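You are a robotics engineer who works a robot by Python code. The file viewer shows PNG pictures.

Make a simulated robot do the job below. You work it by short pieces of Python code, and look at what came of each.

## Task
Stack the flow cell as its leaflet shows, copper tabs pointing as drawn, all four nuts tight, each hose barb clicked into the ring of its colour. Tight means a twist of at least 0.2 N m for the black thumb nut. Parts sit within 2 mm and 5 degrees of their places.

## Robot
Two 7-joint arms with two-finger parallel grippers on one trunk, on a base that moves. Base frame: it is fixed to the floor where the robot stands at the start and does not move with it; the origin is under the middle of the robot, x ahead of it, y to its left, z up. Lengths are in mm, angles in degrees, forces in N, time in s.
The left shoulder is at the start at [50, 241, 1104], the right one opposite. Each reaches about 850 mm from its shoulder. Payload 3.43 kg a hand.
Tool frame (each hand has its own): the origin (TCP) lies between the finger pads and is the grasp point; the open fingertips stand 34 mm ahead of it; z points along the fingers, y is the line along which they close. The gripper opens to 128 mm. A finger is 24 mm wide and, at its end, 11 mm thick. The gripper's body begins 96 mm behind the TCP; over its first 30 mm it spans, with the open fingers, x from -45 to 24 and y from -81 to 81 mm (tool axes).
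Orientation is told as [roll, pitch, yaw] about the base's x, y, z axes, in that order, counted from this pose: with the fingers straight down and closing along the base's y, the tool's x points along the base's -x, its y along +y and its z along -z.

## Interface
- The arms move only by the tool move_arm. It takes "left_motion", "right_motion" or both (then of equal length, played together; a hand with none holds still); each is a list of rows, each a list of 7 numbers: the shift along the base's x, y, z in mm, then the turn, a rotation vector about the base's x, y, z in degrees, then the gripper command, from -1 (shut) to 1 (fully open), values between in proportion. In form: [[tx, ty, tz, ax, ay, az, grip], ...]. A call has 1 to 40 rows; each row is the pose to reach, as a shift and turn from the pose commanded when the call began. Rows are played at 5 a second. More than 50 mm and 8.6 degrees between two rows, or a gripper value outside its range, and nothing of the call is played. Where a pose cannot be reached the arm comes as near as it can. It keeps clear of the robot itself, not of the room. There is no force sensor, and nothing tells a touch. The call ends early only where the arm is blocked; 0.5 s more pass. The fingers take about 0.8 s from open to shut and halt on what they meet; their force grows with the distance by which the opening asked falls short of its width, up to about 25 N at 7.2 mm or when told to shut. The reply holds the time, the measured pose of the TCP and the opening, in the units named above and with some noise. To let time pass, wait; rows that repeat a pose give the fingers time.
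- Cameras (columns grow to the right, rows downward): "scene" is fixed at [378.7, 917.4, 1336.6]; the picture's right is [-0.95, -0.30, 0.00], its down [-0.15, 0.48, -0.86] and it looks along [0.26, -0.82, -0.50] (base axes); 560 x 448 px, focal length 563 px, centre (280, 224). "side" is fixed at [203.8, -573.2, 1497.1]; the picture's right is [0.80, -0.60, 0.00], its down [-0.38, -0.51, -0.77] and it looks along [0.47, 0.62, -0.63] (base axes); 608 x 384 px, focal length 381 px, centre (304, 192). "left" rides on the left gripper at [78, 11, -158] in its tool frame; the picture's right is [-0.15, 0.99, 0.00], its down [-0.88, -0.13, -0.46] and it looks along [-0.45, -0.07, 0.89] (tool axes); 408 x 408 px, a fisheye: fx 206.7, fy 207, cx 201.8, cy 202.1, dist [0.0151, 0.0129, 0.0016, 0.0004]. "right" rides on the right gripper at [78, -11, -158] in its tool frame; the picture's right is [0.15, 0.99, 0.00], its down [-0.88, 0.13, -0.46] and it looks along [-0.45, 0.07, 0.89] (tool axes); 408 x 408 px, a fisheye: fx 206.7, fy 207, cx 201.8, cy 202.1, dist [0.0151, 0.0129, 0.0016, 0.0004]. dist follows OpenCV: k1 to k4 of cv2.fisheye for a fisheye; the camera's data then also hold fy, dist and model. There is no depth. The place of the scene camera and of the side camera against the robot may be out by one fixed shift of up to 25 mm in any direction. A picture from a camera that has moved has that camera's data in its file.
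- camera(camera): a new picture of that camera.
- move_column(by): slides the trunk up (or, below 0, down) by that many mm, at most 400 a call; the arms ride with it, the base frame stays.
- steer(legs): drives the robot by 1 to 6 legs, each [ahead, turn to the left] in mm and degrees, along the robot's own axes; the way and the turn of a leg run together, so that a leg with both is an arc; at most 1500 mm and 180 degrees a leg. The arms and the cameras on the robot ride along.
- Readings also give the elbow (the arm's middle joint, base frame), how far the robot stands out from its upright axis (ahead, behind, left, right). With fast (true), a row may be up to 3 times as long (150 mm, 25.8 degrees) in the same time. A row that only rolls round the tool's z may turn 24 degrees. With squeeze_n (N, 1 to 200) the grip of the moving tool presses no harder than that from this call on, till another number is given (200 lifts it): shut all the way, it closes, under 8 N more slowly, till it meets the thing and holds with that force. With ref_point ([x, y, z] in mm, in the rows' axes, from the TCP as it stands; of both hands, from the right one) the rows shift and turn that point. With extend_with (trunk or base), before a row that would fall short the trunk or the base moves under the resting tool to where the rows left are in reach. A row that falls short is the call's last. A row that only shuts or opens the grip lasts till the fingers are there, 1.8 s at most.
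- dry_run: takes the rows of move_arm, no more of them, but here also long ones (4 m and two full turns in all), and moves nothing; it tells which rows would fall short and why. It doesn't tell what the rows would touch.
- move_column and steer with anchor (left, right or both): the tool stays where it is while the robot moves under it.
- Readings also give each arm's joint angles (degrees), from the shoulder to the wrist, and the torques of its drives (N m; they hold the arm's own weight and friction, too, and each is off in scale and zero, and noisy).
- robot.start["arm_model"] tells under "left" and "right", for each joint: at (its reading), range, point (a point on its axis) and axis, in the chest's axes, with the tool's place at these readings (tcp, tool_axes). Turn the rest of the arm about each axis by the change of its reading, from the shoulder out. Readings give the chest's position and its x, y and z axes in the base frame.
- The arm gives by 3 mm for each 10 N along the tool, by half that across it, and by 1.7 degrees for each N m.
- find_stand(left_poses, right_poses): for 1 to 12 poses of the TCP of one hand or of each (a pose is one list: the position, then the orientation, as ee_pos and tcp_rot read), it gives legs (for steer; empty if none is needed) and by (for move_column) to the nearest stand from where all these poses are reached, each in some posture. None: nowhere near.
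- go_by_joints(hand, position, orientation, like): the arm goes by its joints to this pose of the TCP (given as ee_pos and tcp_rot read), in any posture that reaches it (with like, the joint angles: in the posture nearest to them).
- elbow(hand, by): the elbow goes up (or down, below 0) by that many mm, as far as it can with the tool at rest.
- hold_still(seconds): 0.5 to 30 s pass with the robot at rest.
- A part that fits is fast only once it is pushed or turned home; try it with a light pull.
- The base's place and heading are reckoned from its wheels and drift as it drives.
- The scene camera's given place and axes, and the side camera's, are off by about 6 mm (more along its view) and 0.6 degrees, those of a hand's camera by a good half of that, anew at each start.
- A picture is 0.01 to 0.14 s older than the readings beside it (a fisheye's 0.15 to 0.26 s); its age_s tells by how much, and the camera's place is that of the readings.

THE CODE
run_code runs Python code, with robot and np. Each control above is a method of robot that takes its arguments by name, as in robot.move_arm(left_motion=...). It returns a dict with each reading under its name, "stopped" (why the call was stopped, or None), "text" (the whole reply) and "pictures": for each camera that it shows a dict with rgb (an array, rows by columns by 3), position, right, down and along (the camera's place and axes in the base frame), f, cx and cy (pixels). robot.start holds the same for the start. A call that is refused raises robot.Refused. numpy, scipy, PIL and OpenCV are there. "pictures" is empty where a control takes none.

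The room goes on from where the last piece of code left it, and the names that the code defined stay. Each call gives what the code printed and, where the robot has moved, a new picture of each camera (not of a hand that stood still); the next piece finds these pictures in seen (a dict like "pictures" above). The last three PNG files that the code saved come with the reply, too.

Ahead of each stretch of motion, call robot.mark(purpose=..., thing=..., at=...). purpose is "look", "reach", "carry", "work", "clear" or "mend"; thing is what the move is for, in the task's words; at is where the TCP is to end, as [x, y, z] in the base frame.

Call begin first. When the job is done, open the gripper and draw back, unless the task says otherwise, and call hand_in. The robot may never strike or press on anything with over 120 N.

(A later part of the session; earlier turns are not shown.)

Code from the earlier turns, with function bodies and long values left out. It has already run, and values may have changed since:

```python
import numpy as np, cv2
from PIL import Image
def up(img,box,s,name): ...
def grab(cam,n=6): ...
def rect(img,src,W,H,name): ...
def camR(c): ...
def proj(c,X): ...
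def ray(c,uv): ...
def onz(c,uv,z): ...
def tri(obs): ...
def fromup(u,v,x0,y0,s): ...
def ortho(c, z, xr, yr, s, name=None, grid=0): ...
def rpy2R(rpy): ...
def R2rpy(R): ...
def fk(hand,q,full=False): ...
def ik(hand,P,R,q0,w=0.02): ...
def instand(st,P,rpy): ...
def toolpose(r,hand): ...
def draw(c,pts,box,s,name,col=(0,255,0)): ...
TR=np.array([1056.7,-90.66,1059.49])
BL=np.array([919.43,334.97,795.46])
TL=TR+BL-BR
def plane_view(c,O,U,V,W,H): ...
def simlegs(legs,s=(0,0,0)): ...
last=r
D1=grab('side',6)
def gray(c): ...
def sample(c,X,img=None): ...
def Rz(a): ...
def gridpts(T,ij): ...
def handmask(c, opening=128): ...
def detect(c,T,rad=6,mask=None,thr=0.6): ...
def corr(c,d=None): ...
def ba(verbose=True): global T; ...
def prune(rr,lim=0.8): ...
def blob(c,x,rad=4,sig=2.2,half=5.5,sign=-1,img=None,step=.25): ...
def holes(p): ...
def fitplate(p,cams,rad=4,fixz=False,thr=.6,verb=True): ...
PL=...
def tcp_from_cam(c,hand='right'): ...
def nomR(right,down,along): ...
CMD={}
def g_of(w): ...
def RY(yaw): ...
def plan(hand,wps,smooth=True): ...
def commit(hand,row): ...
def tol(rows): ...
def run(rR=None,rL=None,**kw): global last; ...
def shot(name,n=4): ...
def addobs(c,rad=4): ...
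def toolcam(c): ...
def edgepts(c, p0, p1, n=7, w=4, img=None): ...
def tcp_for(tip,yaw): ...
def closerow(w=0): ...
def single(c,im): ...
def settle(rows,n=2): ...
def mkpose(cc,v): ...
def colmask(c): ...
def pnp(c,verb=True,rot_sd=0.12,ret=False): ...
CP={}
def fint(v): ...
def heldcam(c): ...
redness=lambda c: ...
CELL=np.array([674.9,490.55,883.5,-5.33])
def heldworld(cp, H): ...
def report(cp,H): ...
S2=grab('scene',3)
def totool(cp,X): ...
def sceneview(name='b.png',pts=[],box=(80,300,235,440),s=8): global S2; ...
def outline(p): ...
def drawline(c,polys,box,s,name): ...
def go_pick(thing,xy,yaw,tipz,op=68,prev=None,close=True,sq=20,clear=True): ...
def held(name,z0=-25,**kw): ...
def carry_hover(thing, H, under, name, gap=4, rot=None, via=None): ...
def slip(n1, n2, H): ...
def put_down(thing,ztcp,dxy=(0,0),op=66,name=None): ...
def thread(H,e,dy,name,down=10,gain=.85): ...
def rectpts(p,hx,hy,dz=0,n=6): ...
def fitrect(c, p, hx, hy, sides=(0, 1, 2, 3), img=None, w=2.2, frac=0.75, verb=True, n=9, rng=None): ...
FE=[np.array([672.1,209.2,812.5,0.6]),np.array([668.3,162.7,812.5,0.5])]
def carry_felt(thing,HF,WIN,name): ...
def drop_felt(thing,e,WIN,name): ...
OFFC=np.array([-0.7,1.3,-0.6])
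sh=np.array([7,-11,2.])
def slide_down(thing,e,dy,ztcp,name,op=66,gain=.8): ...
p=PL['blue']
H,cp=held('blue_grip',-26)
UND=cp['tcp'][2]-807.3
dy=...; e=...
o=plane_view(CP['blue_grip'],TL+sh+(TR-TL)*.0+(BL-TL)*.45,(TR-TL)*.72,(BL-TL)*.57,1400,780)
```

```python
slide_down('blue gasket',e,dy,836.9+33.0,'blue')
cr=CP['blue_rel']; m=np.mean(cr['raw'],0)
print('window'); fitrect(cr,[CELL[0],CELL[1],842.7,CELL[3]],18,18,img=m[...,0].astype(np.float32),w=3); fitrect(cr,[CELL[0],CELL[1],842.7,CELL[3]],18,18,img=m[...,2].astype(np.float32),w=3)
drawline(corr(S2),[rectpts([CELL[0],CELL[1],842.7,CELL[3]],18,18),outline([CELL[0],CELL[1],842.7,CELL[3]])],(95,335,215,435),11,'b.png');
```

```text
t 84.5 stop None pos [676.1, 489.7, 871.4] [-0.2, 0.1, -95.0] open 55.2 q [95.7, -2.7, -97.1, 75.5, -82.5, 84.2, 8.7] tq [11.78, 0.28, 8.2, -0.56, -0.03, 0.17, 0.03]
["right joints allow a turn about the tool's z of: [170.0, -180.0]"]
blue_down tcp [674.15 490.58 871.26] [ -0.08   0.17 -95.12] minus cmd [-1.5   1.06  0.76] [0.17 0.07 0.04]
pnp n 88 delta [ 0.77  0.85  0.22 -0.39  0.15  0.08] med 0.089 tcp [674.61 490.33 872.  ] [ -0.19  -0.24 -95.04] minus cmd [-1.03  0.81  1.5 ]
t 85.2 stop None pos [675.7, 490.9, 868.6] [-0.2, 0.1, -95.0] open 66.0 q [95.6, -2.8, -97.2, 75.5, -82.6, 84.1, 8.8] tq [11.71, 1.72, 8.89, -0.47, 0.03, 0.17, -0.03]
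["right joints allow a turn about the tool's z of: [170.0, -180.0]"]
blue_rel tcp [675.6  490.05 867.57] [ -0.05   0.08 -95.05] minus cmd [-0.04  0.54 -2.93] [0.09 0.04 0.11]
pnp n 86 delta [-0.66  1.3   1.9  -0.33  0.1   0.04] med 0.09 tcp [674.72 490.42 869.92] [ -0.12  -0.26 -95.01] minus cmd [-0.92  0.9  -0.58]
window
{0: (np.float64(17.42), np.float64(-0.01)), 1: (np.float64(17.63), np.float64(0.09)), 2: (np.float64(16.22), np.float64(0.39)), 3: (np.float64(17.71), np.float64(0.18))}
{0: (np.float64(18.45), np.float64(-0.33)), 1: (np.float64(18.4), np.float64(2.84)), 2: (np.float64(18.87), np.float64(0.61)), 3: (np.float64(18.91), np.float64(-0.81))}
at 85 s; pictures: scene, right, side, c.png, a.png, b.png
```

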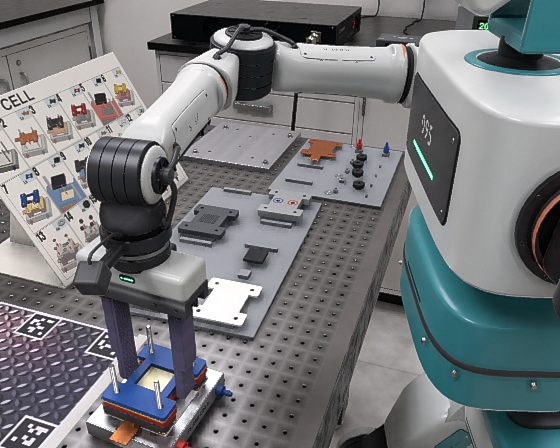

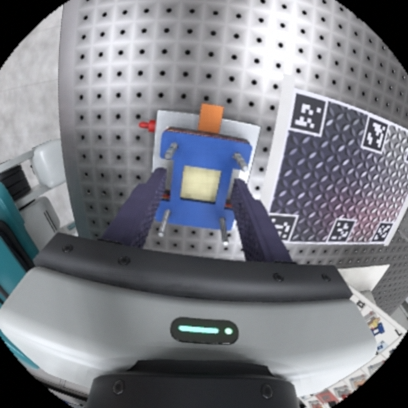

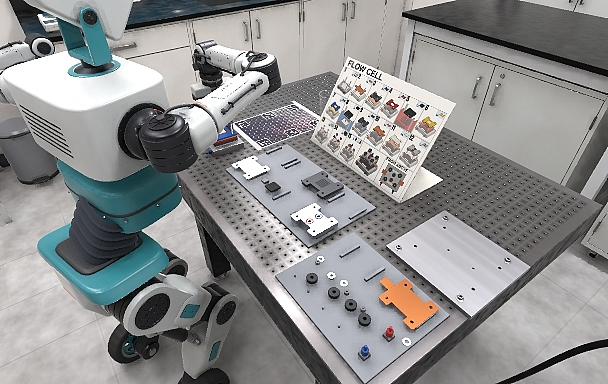

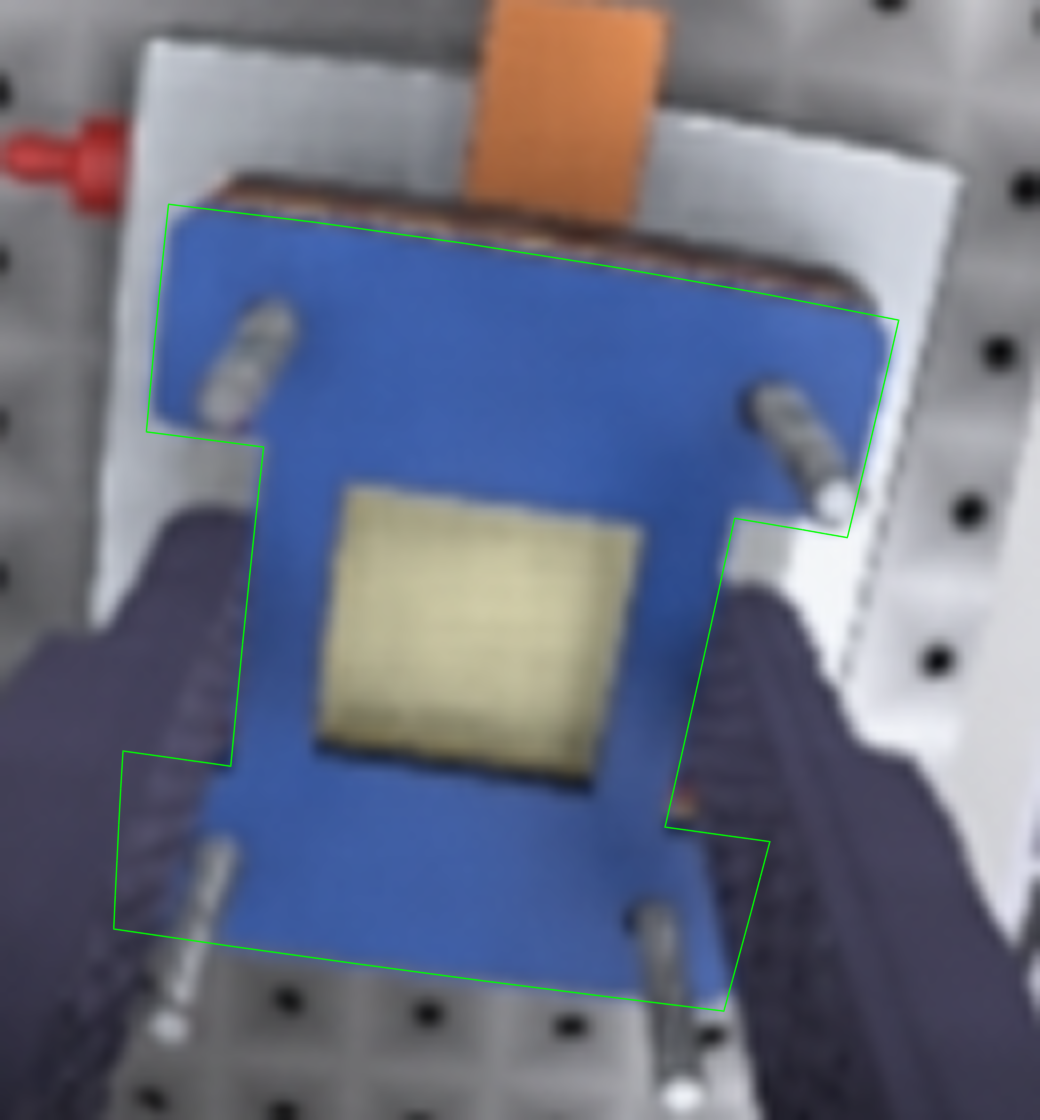

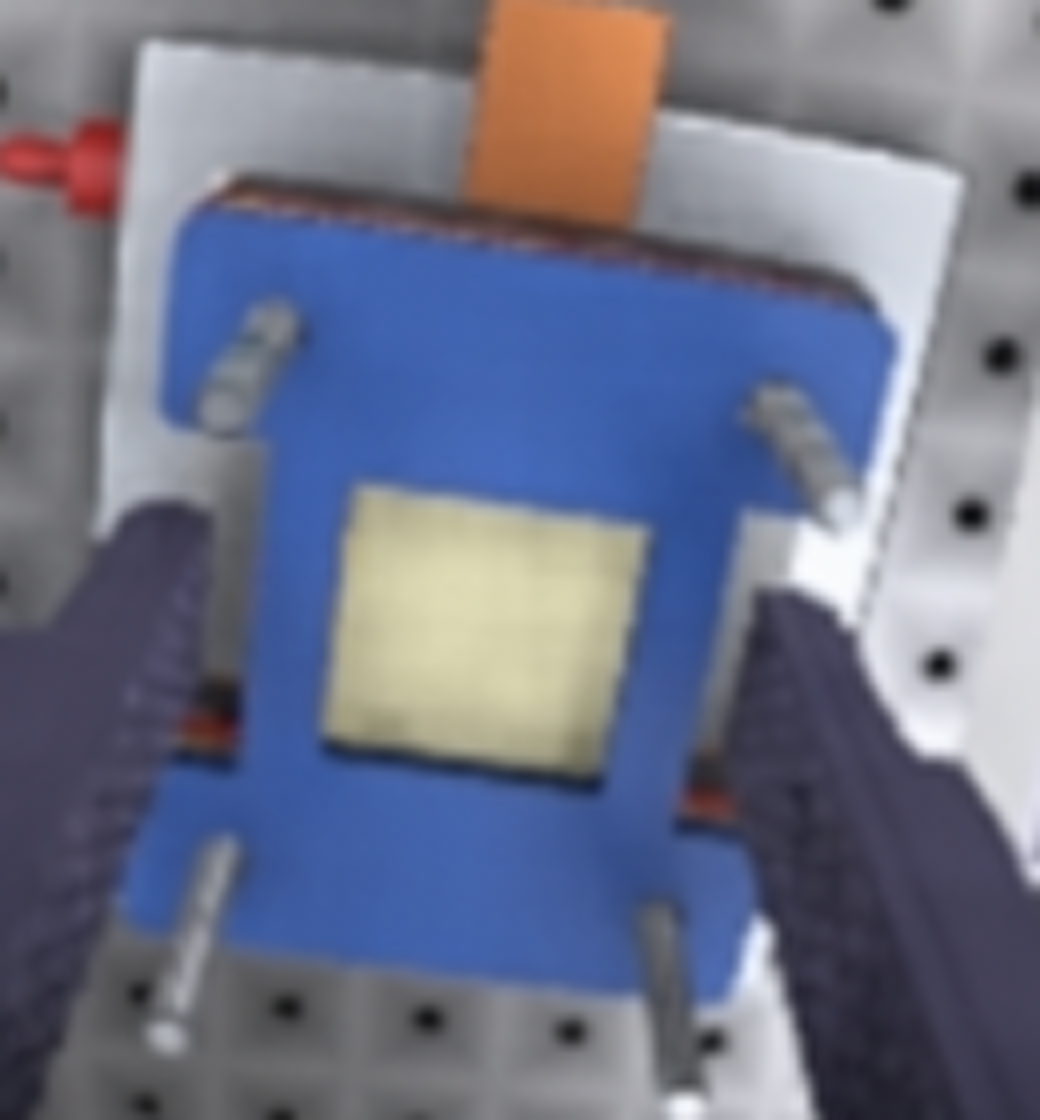

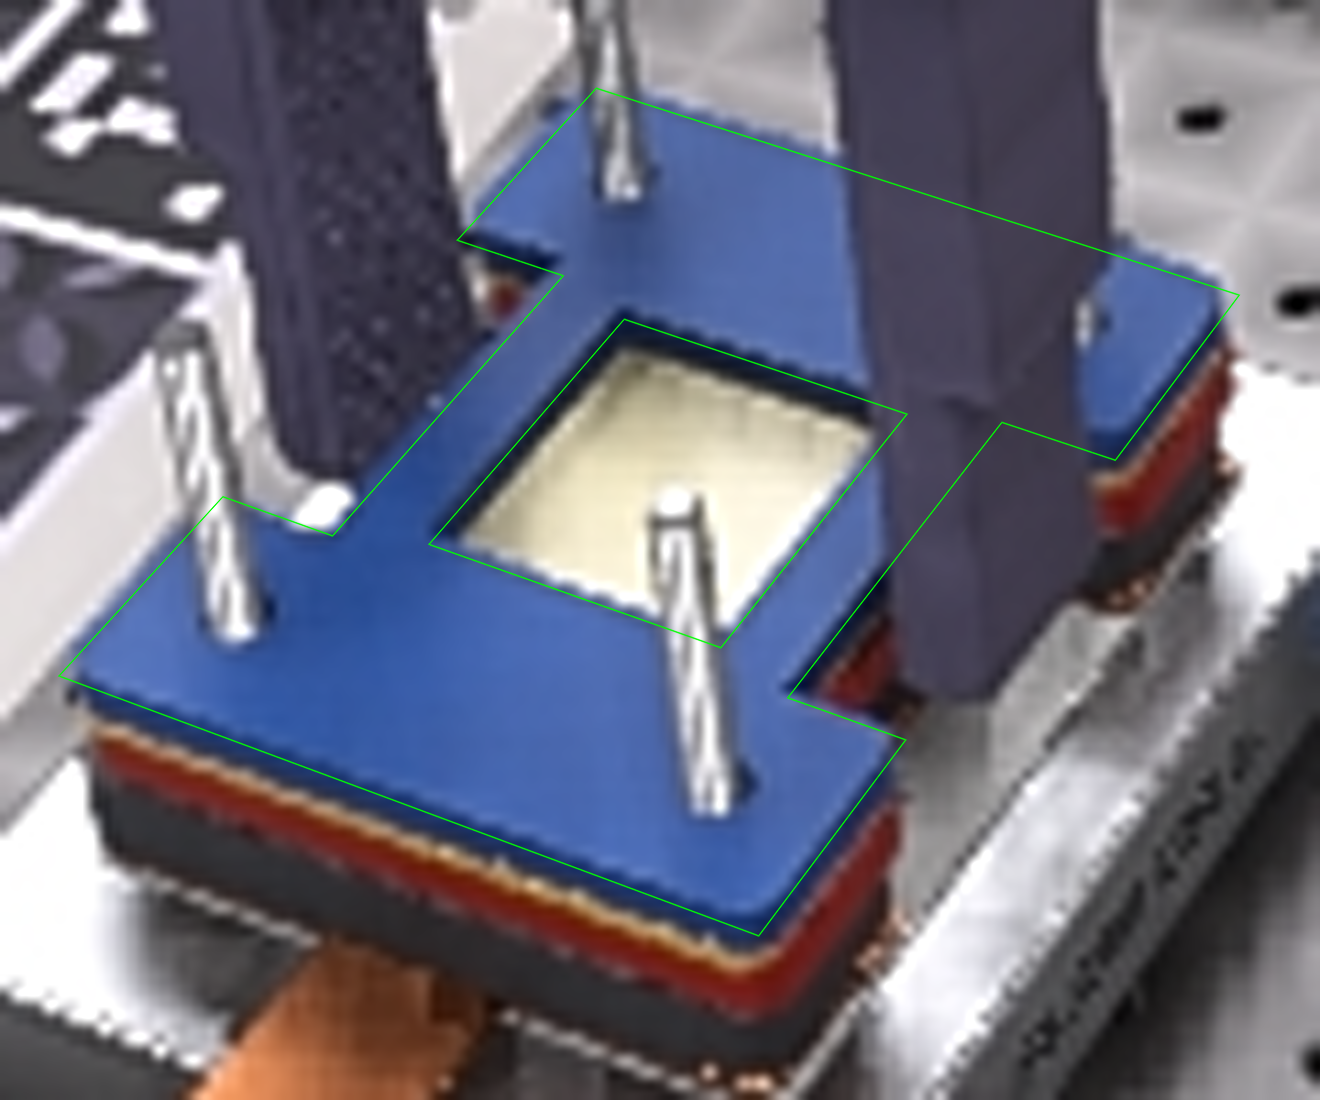

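```python
WIN=np.array([CELL[0]-0.05,CELL[1]-0.25,843.2,CELL[3]])
f_=FE[1]; OFF=np.array([-0.6,0.6,-0.2])
r=go_pick('second felt',[f_[0],f_[1]+0.1],-90+f_[3],809.0,op=46,sq=10)
c=shot('f2_grip'); cp=pnp(c); CP['f2_grip']=cp
hc=heldcam(c); zt=812.3-cp['tcp'][2]; print('top below tcp',zt,'tip z',cp['tcp'][2]-32.4)
o=fitrect(hc,[-0.4,0,zt,0],17,17,w=2.5,sides=(0,2))
drawline(hc,[rectpts([-0.4,0,zt,0],17,17)],(160,145,245,225),13,'a.png')
HF=np.array([-0.5,((o[0][0]-17.14)-(o[2][0]-17.73))/2-1.0,zt,0]); print(HF)
if 32<last['right_opening']<35 and abs(HF[1])<2.5:
    OFFL=np.array([-0.7,1.0,-0.4])
    e,dy,cp=carry_felt('second felt',HF,WIN,'f2_over')
```

```text
t 90.2 stop None pos [667.8, 162.3, 841.7] [0.1, 0.0, -89.8] open 33.7 q [94.6, 60.8, -101.1, 129.9, -92.9, 83.1, -5.1] tq [7.67, 0.01, 7.55, 0.69, -0.01, 0.13, -0.09]
["right joints allow a turn about the tool's z of: [170.0, -160.0]"]
f2_grip tcp [667.88 163.41 841.61] [  0.16  -0.06 -89.68] minus cmd [-1.42  1.21  0.01] [-0.06 -0.16 -0.18]
pnp n 56 delta [ 0.13  0.53  0.   -0.09  0.18 -0.03] med 0.147 tcp [667.47 163.67 841.71] [ -0.02  -0.15 -89.71] minus cmd [-1.83  1.46  0.11]
top below tcp -29.407712526411615 tip z 809.3077125264116
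{0: (np.float64(18.02), np.float64(-0.79)), 2: (np.float64(17.25), np.float64(-1.22))}
[ -0.5   -0.32 -29.41   0.  ]
t 94.6 stop None pos [675.7, 488.5, 880.4] [0.1, 0.1, -95.3] open 33.7 q [96.8, -2.6, -96.0, 75.5, -82.0, 85.6, 8.9] tq [11.44, 1.49, 8.18, -0.36, -0.11, 0.04, 0.01]
["right joints allow a turn about the tool's z of: [170.0, -180.0]"]
f2_over tcp [675.39 490.23 879.88] [  0.06   0.02 -95.34] minus cmd [-0.68  0.66 -0.93] [ 0.02 -0.06 -0.01]
pnp n 93 delta [ 0.06  0.96 -0.51 -0.4   0.05  0.08] med 0.09 tcp [675.43 490.08 879.9 ] [  0.05  -0.38 -95.26] minus cmd [-0.64  0.51 -0.91]
felt underside minus window [ 0.06 -0.72  2.5 ] 0.07104299838691652
at 95 s; pictures: scene, right, side, a.png, b.png
```

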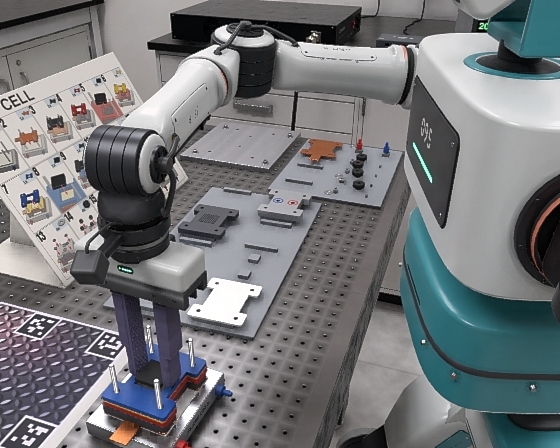

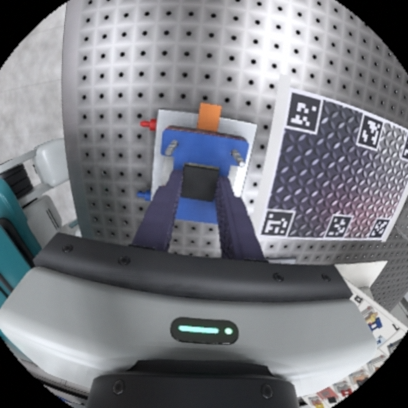

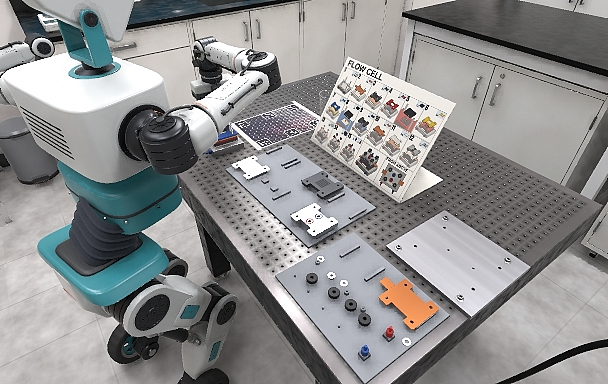

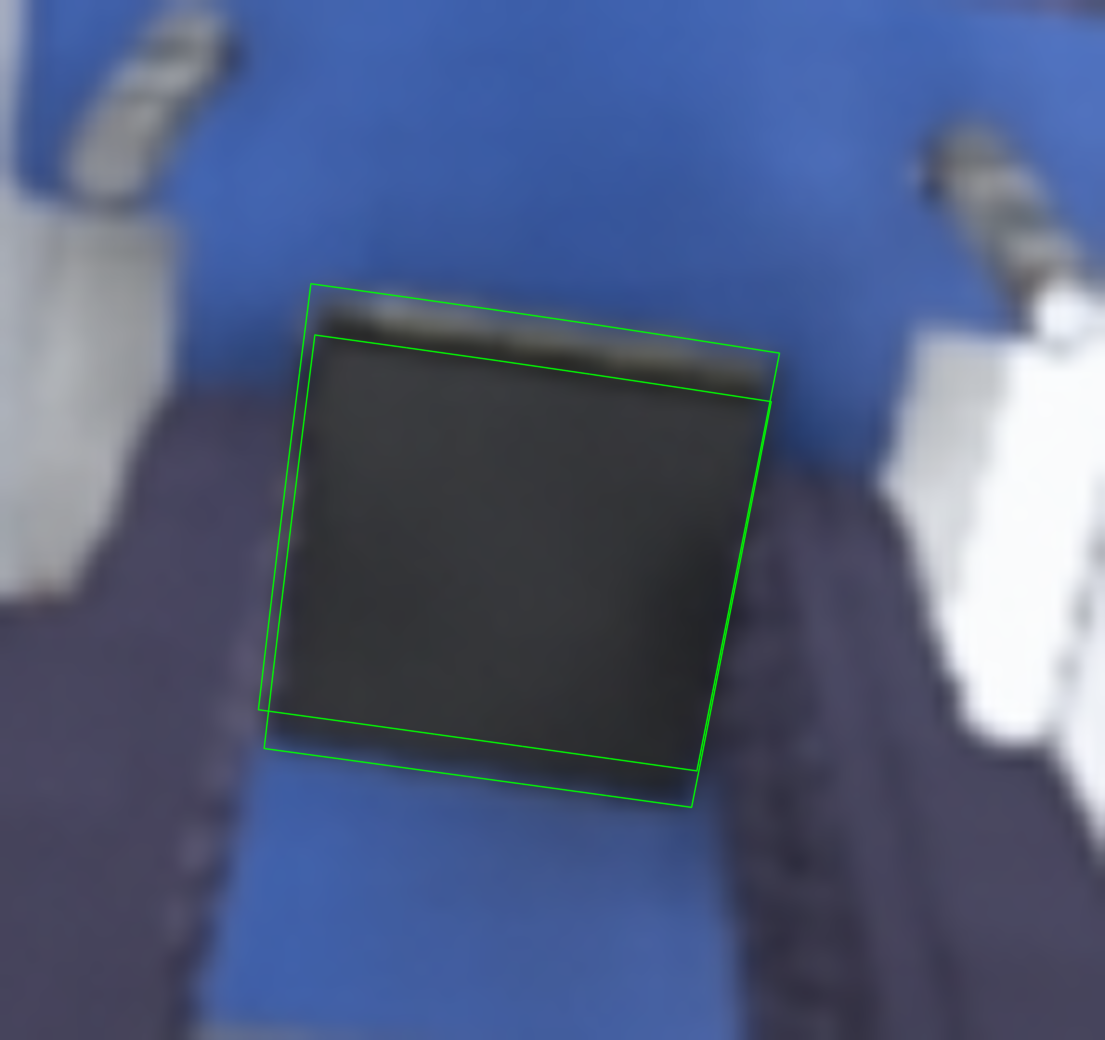

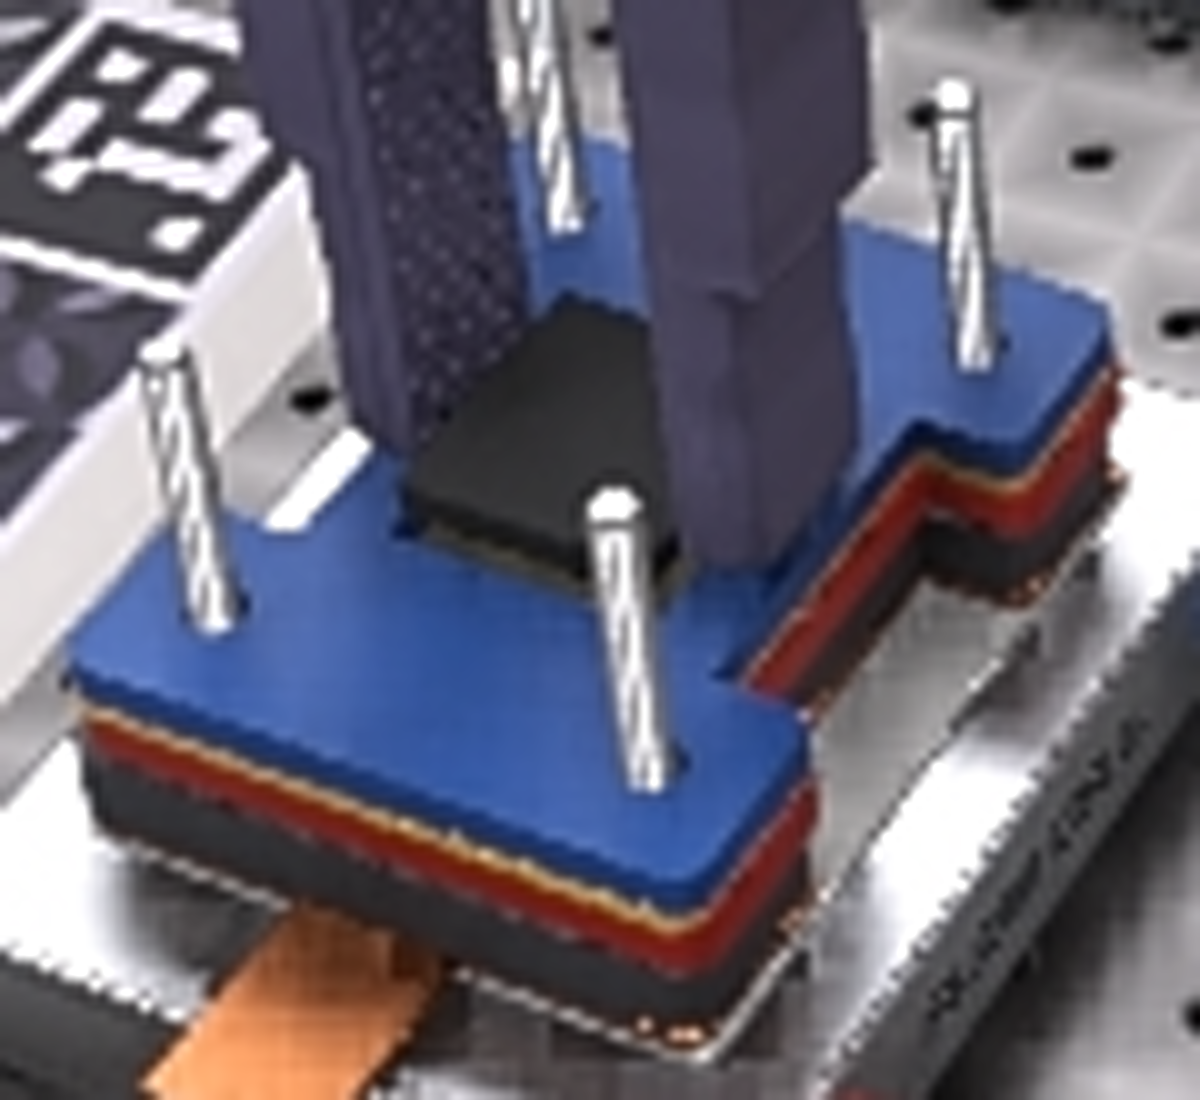

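```python
W2=WIN.copy(); W2[2]+=0.2
drop_felt('second felt',e,W2,'f2_rel')
```

```text
t 95.4 stop None pos [675.7, 491.2, 876.6] [0.1, 0.0, -95.3] open 33.7 q [96.4, -2.8, -96.3, 75.4, -82.2, 85.3, 8.9] tq [11.18, 0.39, 8.3, -0.77, 0.03, 0.11, -0.06]
["right joints allow a turn about the tool's z of: [170.0, -180.0]"]
t 96.2 stop None pos [675.7, 491.2, 876.6] [0.1, 0.0, -95.3] open 41.6 q [96.4, -2.8, -96.3, 75.4, -82.2, 85.3, 8.9] tq [11.45, 1.13, 8.37, -0.63, 0.0, 0.15, -0.05]
["right joints allow a turn about the tool's z of: [170.0, -180.0]"]
f2_rel tcp [674.65 490.64 876.63] [  0.16  -0.07 -95.4 ] minus cmd [-1.37  0.49 -0.27] [-0.09 -0.15 -0.07]
pnp n 95 delta [ 0.64  0.71 -0.7  -0.27  0.13  0.14] med 0.098 tcp [675.12 490.6  876.29] [  0.05  -0.36 -95.26] minus cmd [-0.9   0.45 -0.61]
at 96 s; pictures: scene, right, side, a.png, b.png
```

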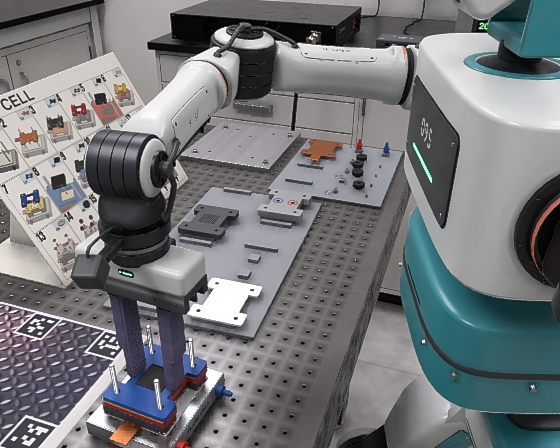

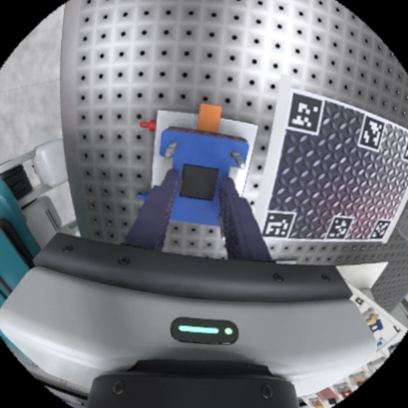

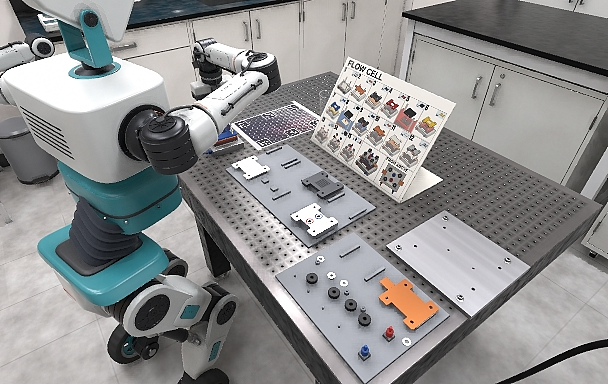

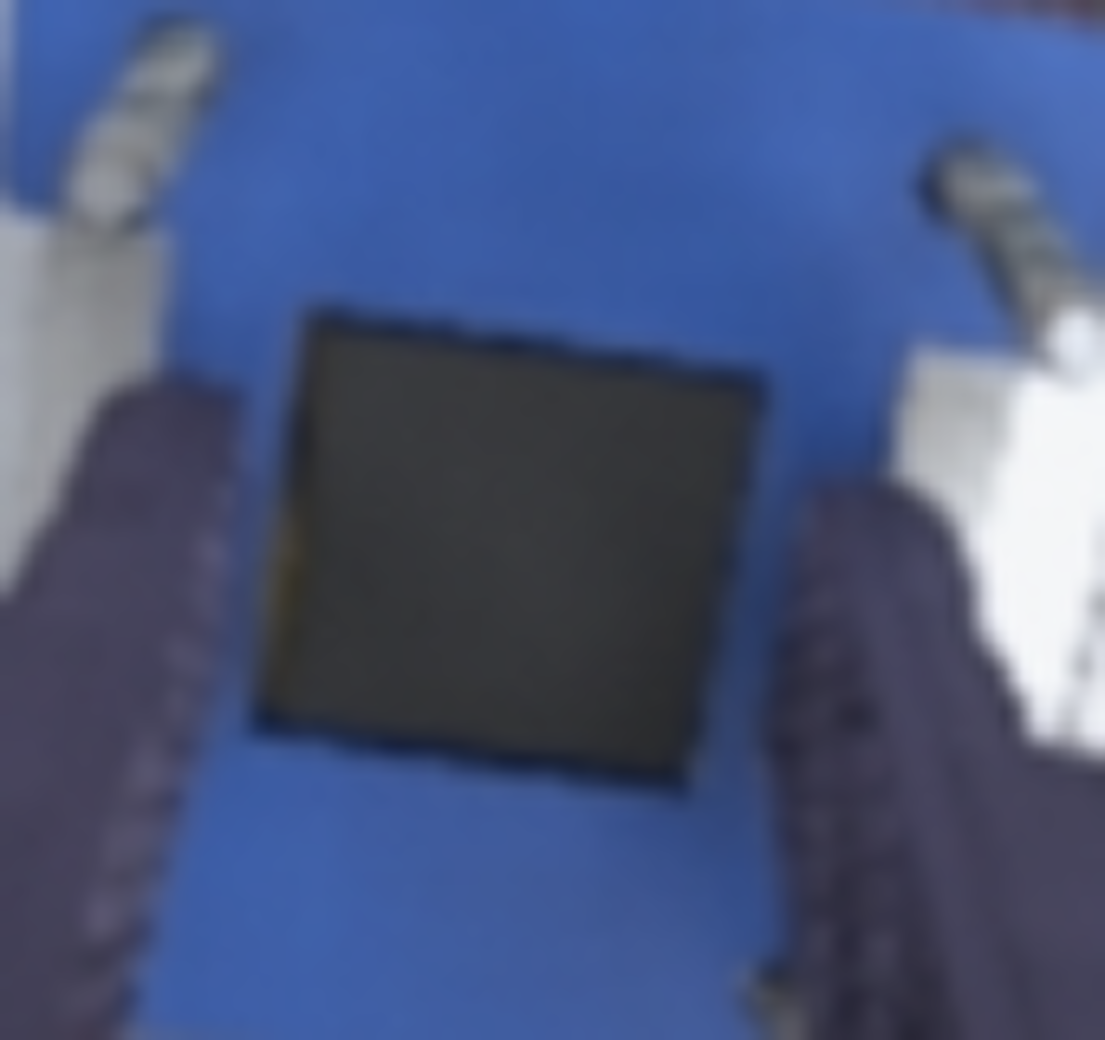

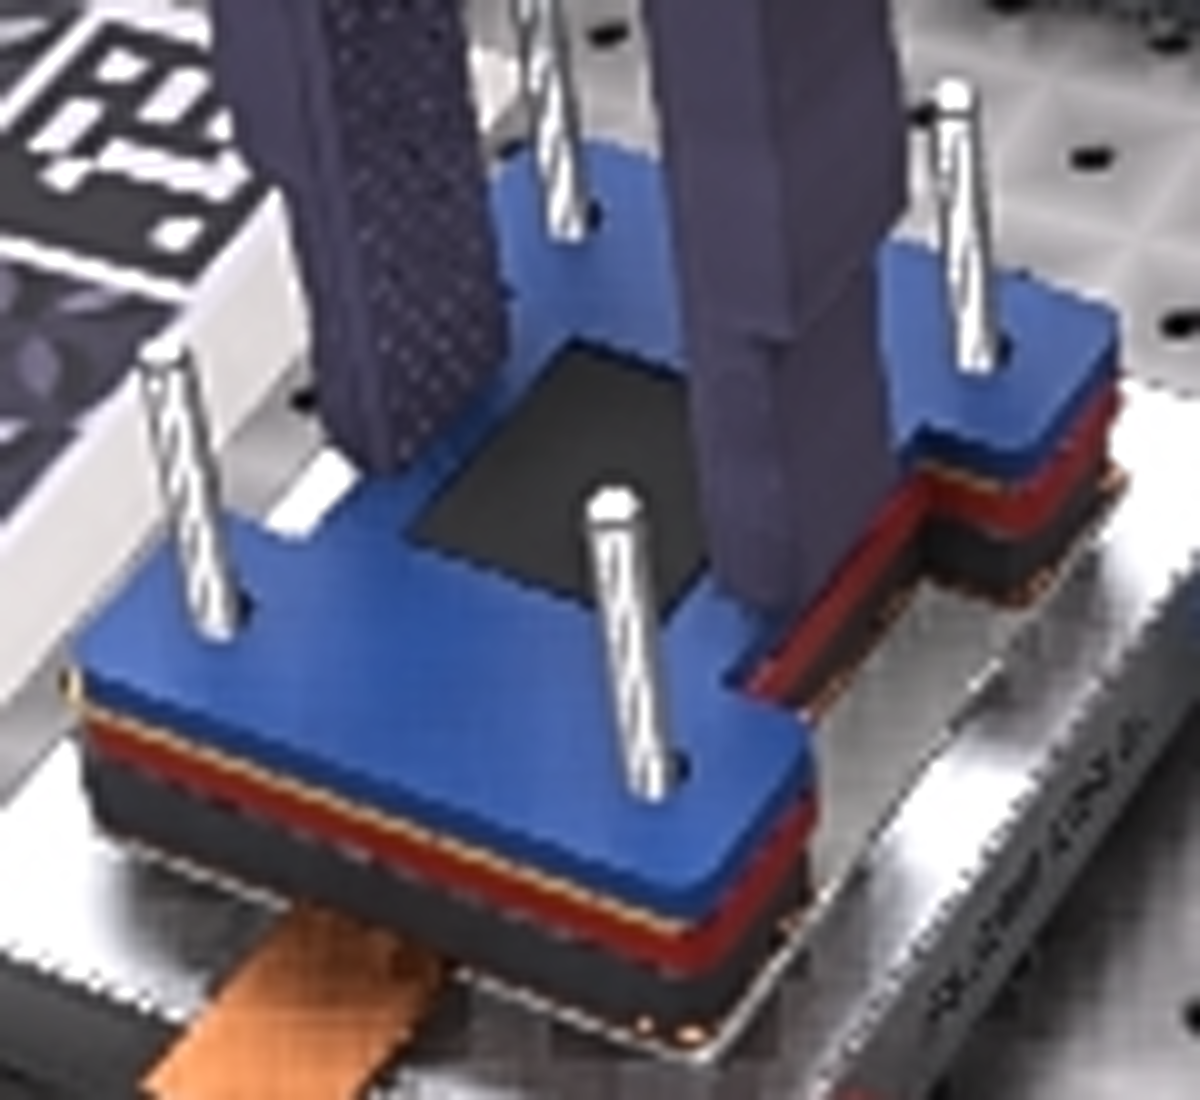

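```python
OFF=np.array([-1.0,0.4,-0.6]); OFFC=np.array([-0.6,0.2,-0.6])
p=PL['g2']
r=go_pick('second graphite plate',p[:2],-90+p[3],809.0,sq=20)
H,cp=held('g2_grip',-24)
print('top z',cp['tcp'][2]+H[2]); UND=cp['tcp'][2]-807.3
if 53<last['right_opening']<57 and np.hypot(H[0],H[1])<2.5:
    e,dy=carry_hover('second graphite plate',H,UND,'g2_over')
```

```text
t 101.1 stop None pos [788.0, 81.2, 842.2] [-0.1, 0.0, -89.7] open 55.4 q [93.0, 66.1, -98.5, 105.5, -90.3, 84.1, -35.0] tq [8.63, -0.9, 8.73, 0.3, -0.05, 0.16, -0.02]
["right joints allow a turn about the tool's z of: [200.0, -130.0]"]
g2_grip tcp [788.43  81.51 841.85] [ -0.16  -0.06 -89.65] minus cmd [-1.2  -0.04 -0.15] [-0.06  0.16 -0.12]
pnp n 41 delta [-0.23 -0.22 -0.44 -0.03  0.12  0.09] med 0.105 tcp [787.99  81.22 841.43] [ -0.28  -0.09 -89.55] minus cmd [-1.64 -0.33 -0.57]
[ -0.54   0.39 -24.58  -0.04] 4 rms 0.07
top z 816.8494177832827
t 105.3 stop None pos [675.9, 489.8, 920.8] [-0.1, -0.1, -95.3] open 55.4 q [100.1, -2.9, -93.0, 74.2, -79.2, 89.5, 8.1] tq [11.78, 2.68, 8.78, -0.85, -0.08, 0.09, -0.01]
["right joints allow a turn about the tool's z of: [170.0, -180.0]"]
g2_over tcp [673.47 490.61 921.88] [ -0.15  -0.15 -95.13] minus cmd [-2.54  0.7  -0.35] [-0.14  0.16  0.16]
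pnp n 111 delta [ 2.58  0.79 -0.53 -0.25  0.04  0.01] med 0.071 tcp [675.95 490.71 921.68] [ -0.17  -0.41 -95.13] minus cmd [-0.06  0.8  -0.55]
plate minus rods [ 0.45  0.43 13.6 ] yaw 0.16 z each [13.43 13.27 13.76 13.93]
at 105 s; pictures: scene, right, side, a.png, b.png
```

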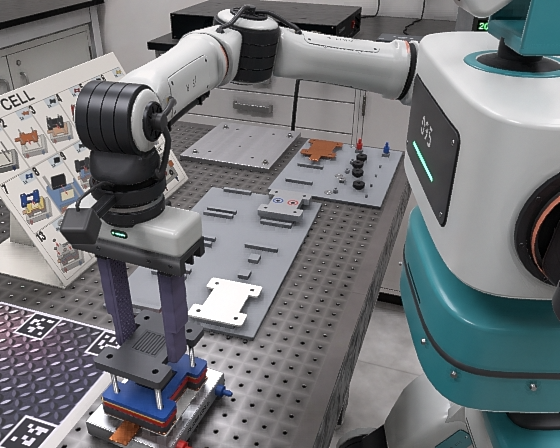

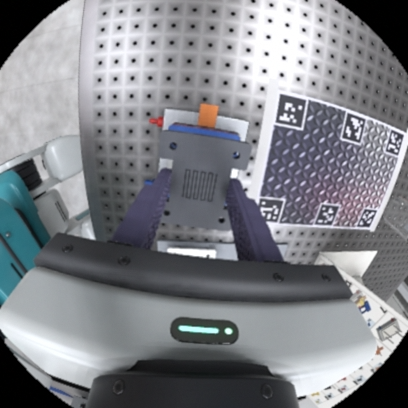

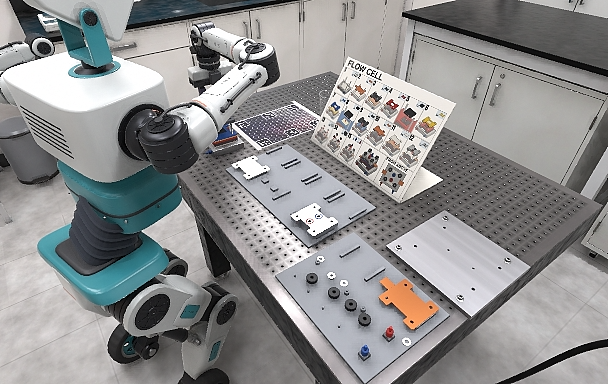

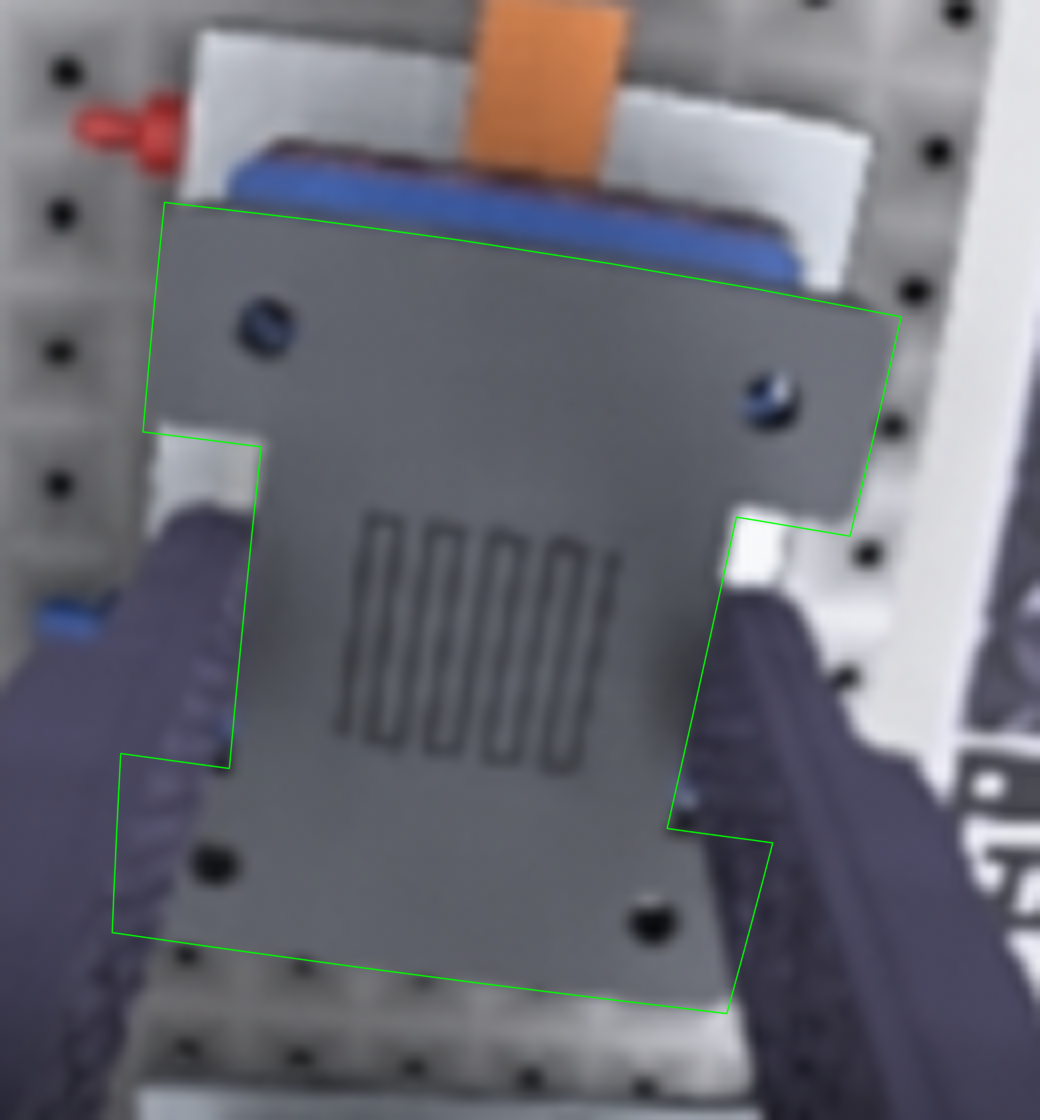

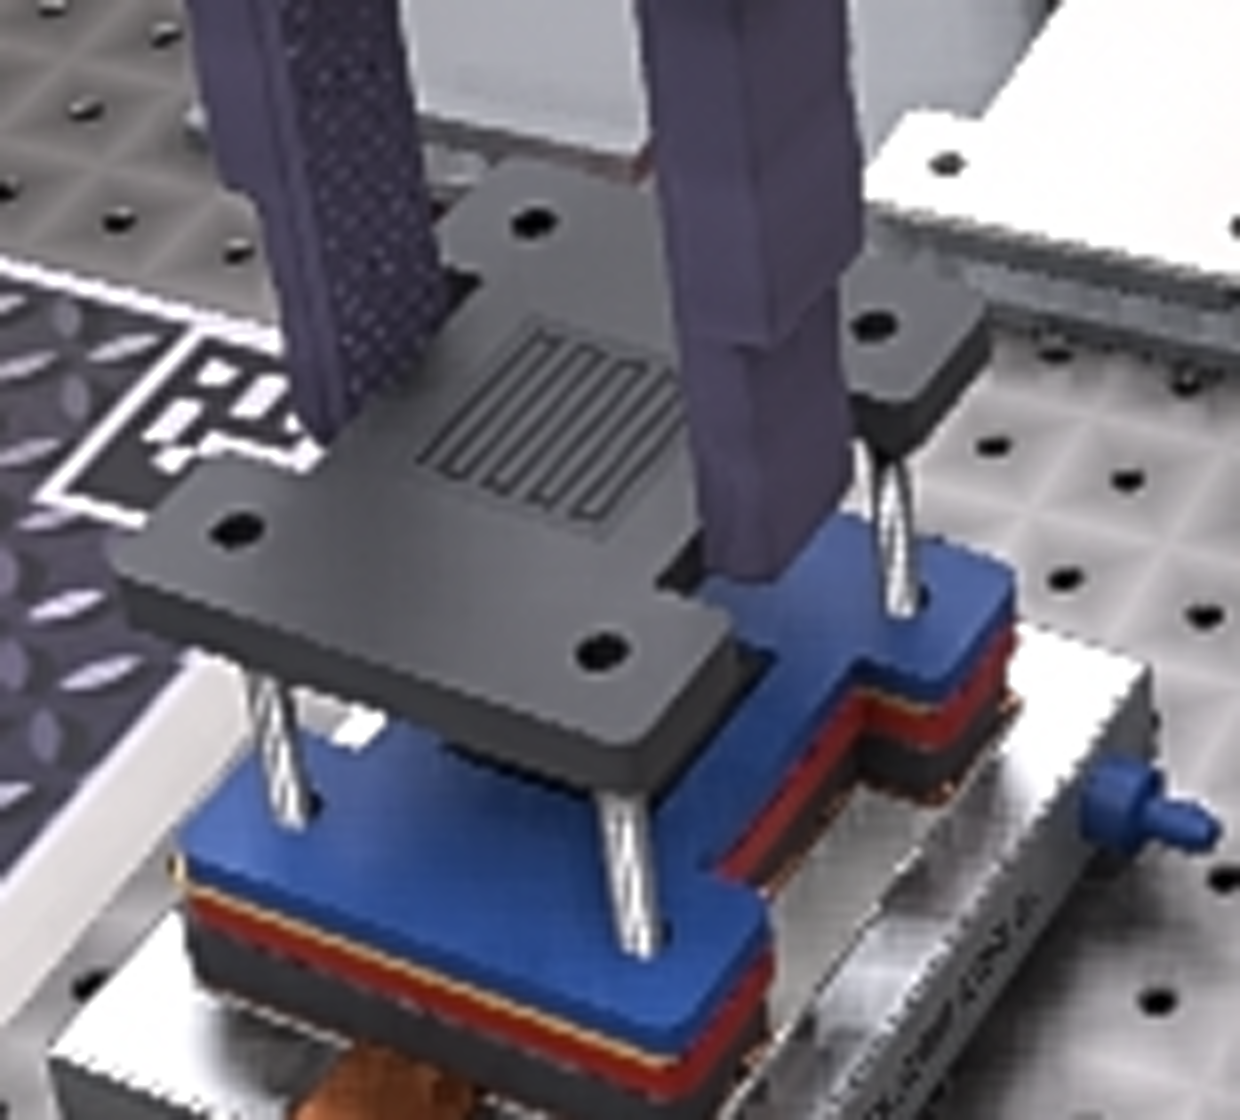

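```python
slide_down('second graphite plate',e,dy,843.0+UND-0.3,'g2')
Sx=corr(S2); Dx=corr(D1)
sc=[(314,40),(305,52),(299,70),(296,95),(293,128)]; 
dc=np.array([(608,338),(590,345),(570,353),(550,361),(530,371),(505,383)])
dd=np.vstack([np.linspace(dc[i],dc[i+1],20) for i in range(len(dc)-1)])
for a in sc:
    best=min(((tri([(Sx,np.array(a,float)),(Dx,b)])) for b in dd),key=lambda t:np.abs(t[1]).sum()); print(a,best)
o=ortho(CP['cu1_hover'],800,(480,760),(-430,-90),3.5,'c.png',20)
```

```text
t 107.7 stop None pos [675.8, 489.7, 877.9] [-0.1, -0.1, -95.4] open 55.4 q [96.2, -2.7, -96.0, 75.4, -82.3, 85.5, 9.0] tq [10.62, -0.29, 7.94, -0.55, 0.08, 0.18, -0.11]
["right joints allow a turn about the tool's z of: [170.0, -180.0]"]
g2_down tcp [674.28 490.68 879.04] [ -0.07  -0.12 -95.5 ] minus cmd [-1.37  1.11  1.61] [-0.11  0.08 -0.09]
pnp n 96 delta [-0.24  0.55 -0.94 -0.32 -0.13  0.06] med 0.093 tcp [674.49 490.34 878.53] [  0.09  -0.42 -95.44] minus cmd [-1.16  0.78  1.1 ]
t 108.5 stop None pos [674.9, 490.0, 877.6] [-0.1, -0.1, -95.4] open 65.6 q [96.1, -2.7, -96.0, 75.4, -82.4, 85.5, 9.1] tq [11.61, 0.72, 8.53, -0.39, -0.05, 0.12, -0.03]
["right joints allow a turn about the tool's z of: [170.0, -180.0]"]
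g2_rel tcp [674.27 490.28 877.89] [ -0.15  -0.09 -95.43] minus cmd [-1.38  0.71  0.46] [-0.07  0.16 -0.03]
pnp n 94 delta [ 0.25  0.91 -0.88 -0.31  0.07  0.04] med 0.094 tcp [674.36 490.33 877.43] [ -0.19  -0.4  -95.4 ] minus cmd [-1.28  0.76 -0.  ]
(314, 40) (array([ 762.35, -615.39,  985.94]), [array([4.3, 5.3]), array([ 7.8, -9.7])])
(305, 52) (array([ 789.59, -617.38,  954.43]), [array([3.4, 4.1]), array([ 5.9, -7.2])])
(299, 70) (array([ 814.84, -619.66,  912.3 ]), [array([0.3, 0.4]), array([ 0.6, -0.7])])
(296, 95) (array([ 818.26, -602.61,  846.89]), [array([-0.1, -0.1]), array([-0.2,  0.2])])
(293, 128) (array([ 817.39, -577.19,  757.16]), [array([-0., -0.]), array([-0.,  0.])])
at 109 s; pictures: scene, right, side, a.png, b.png, c.png
```

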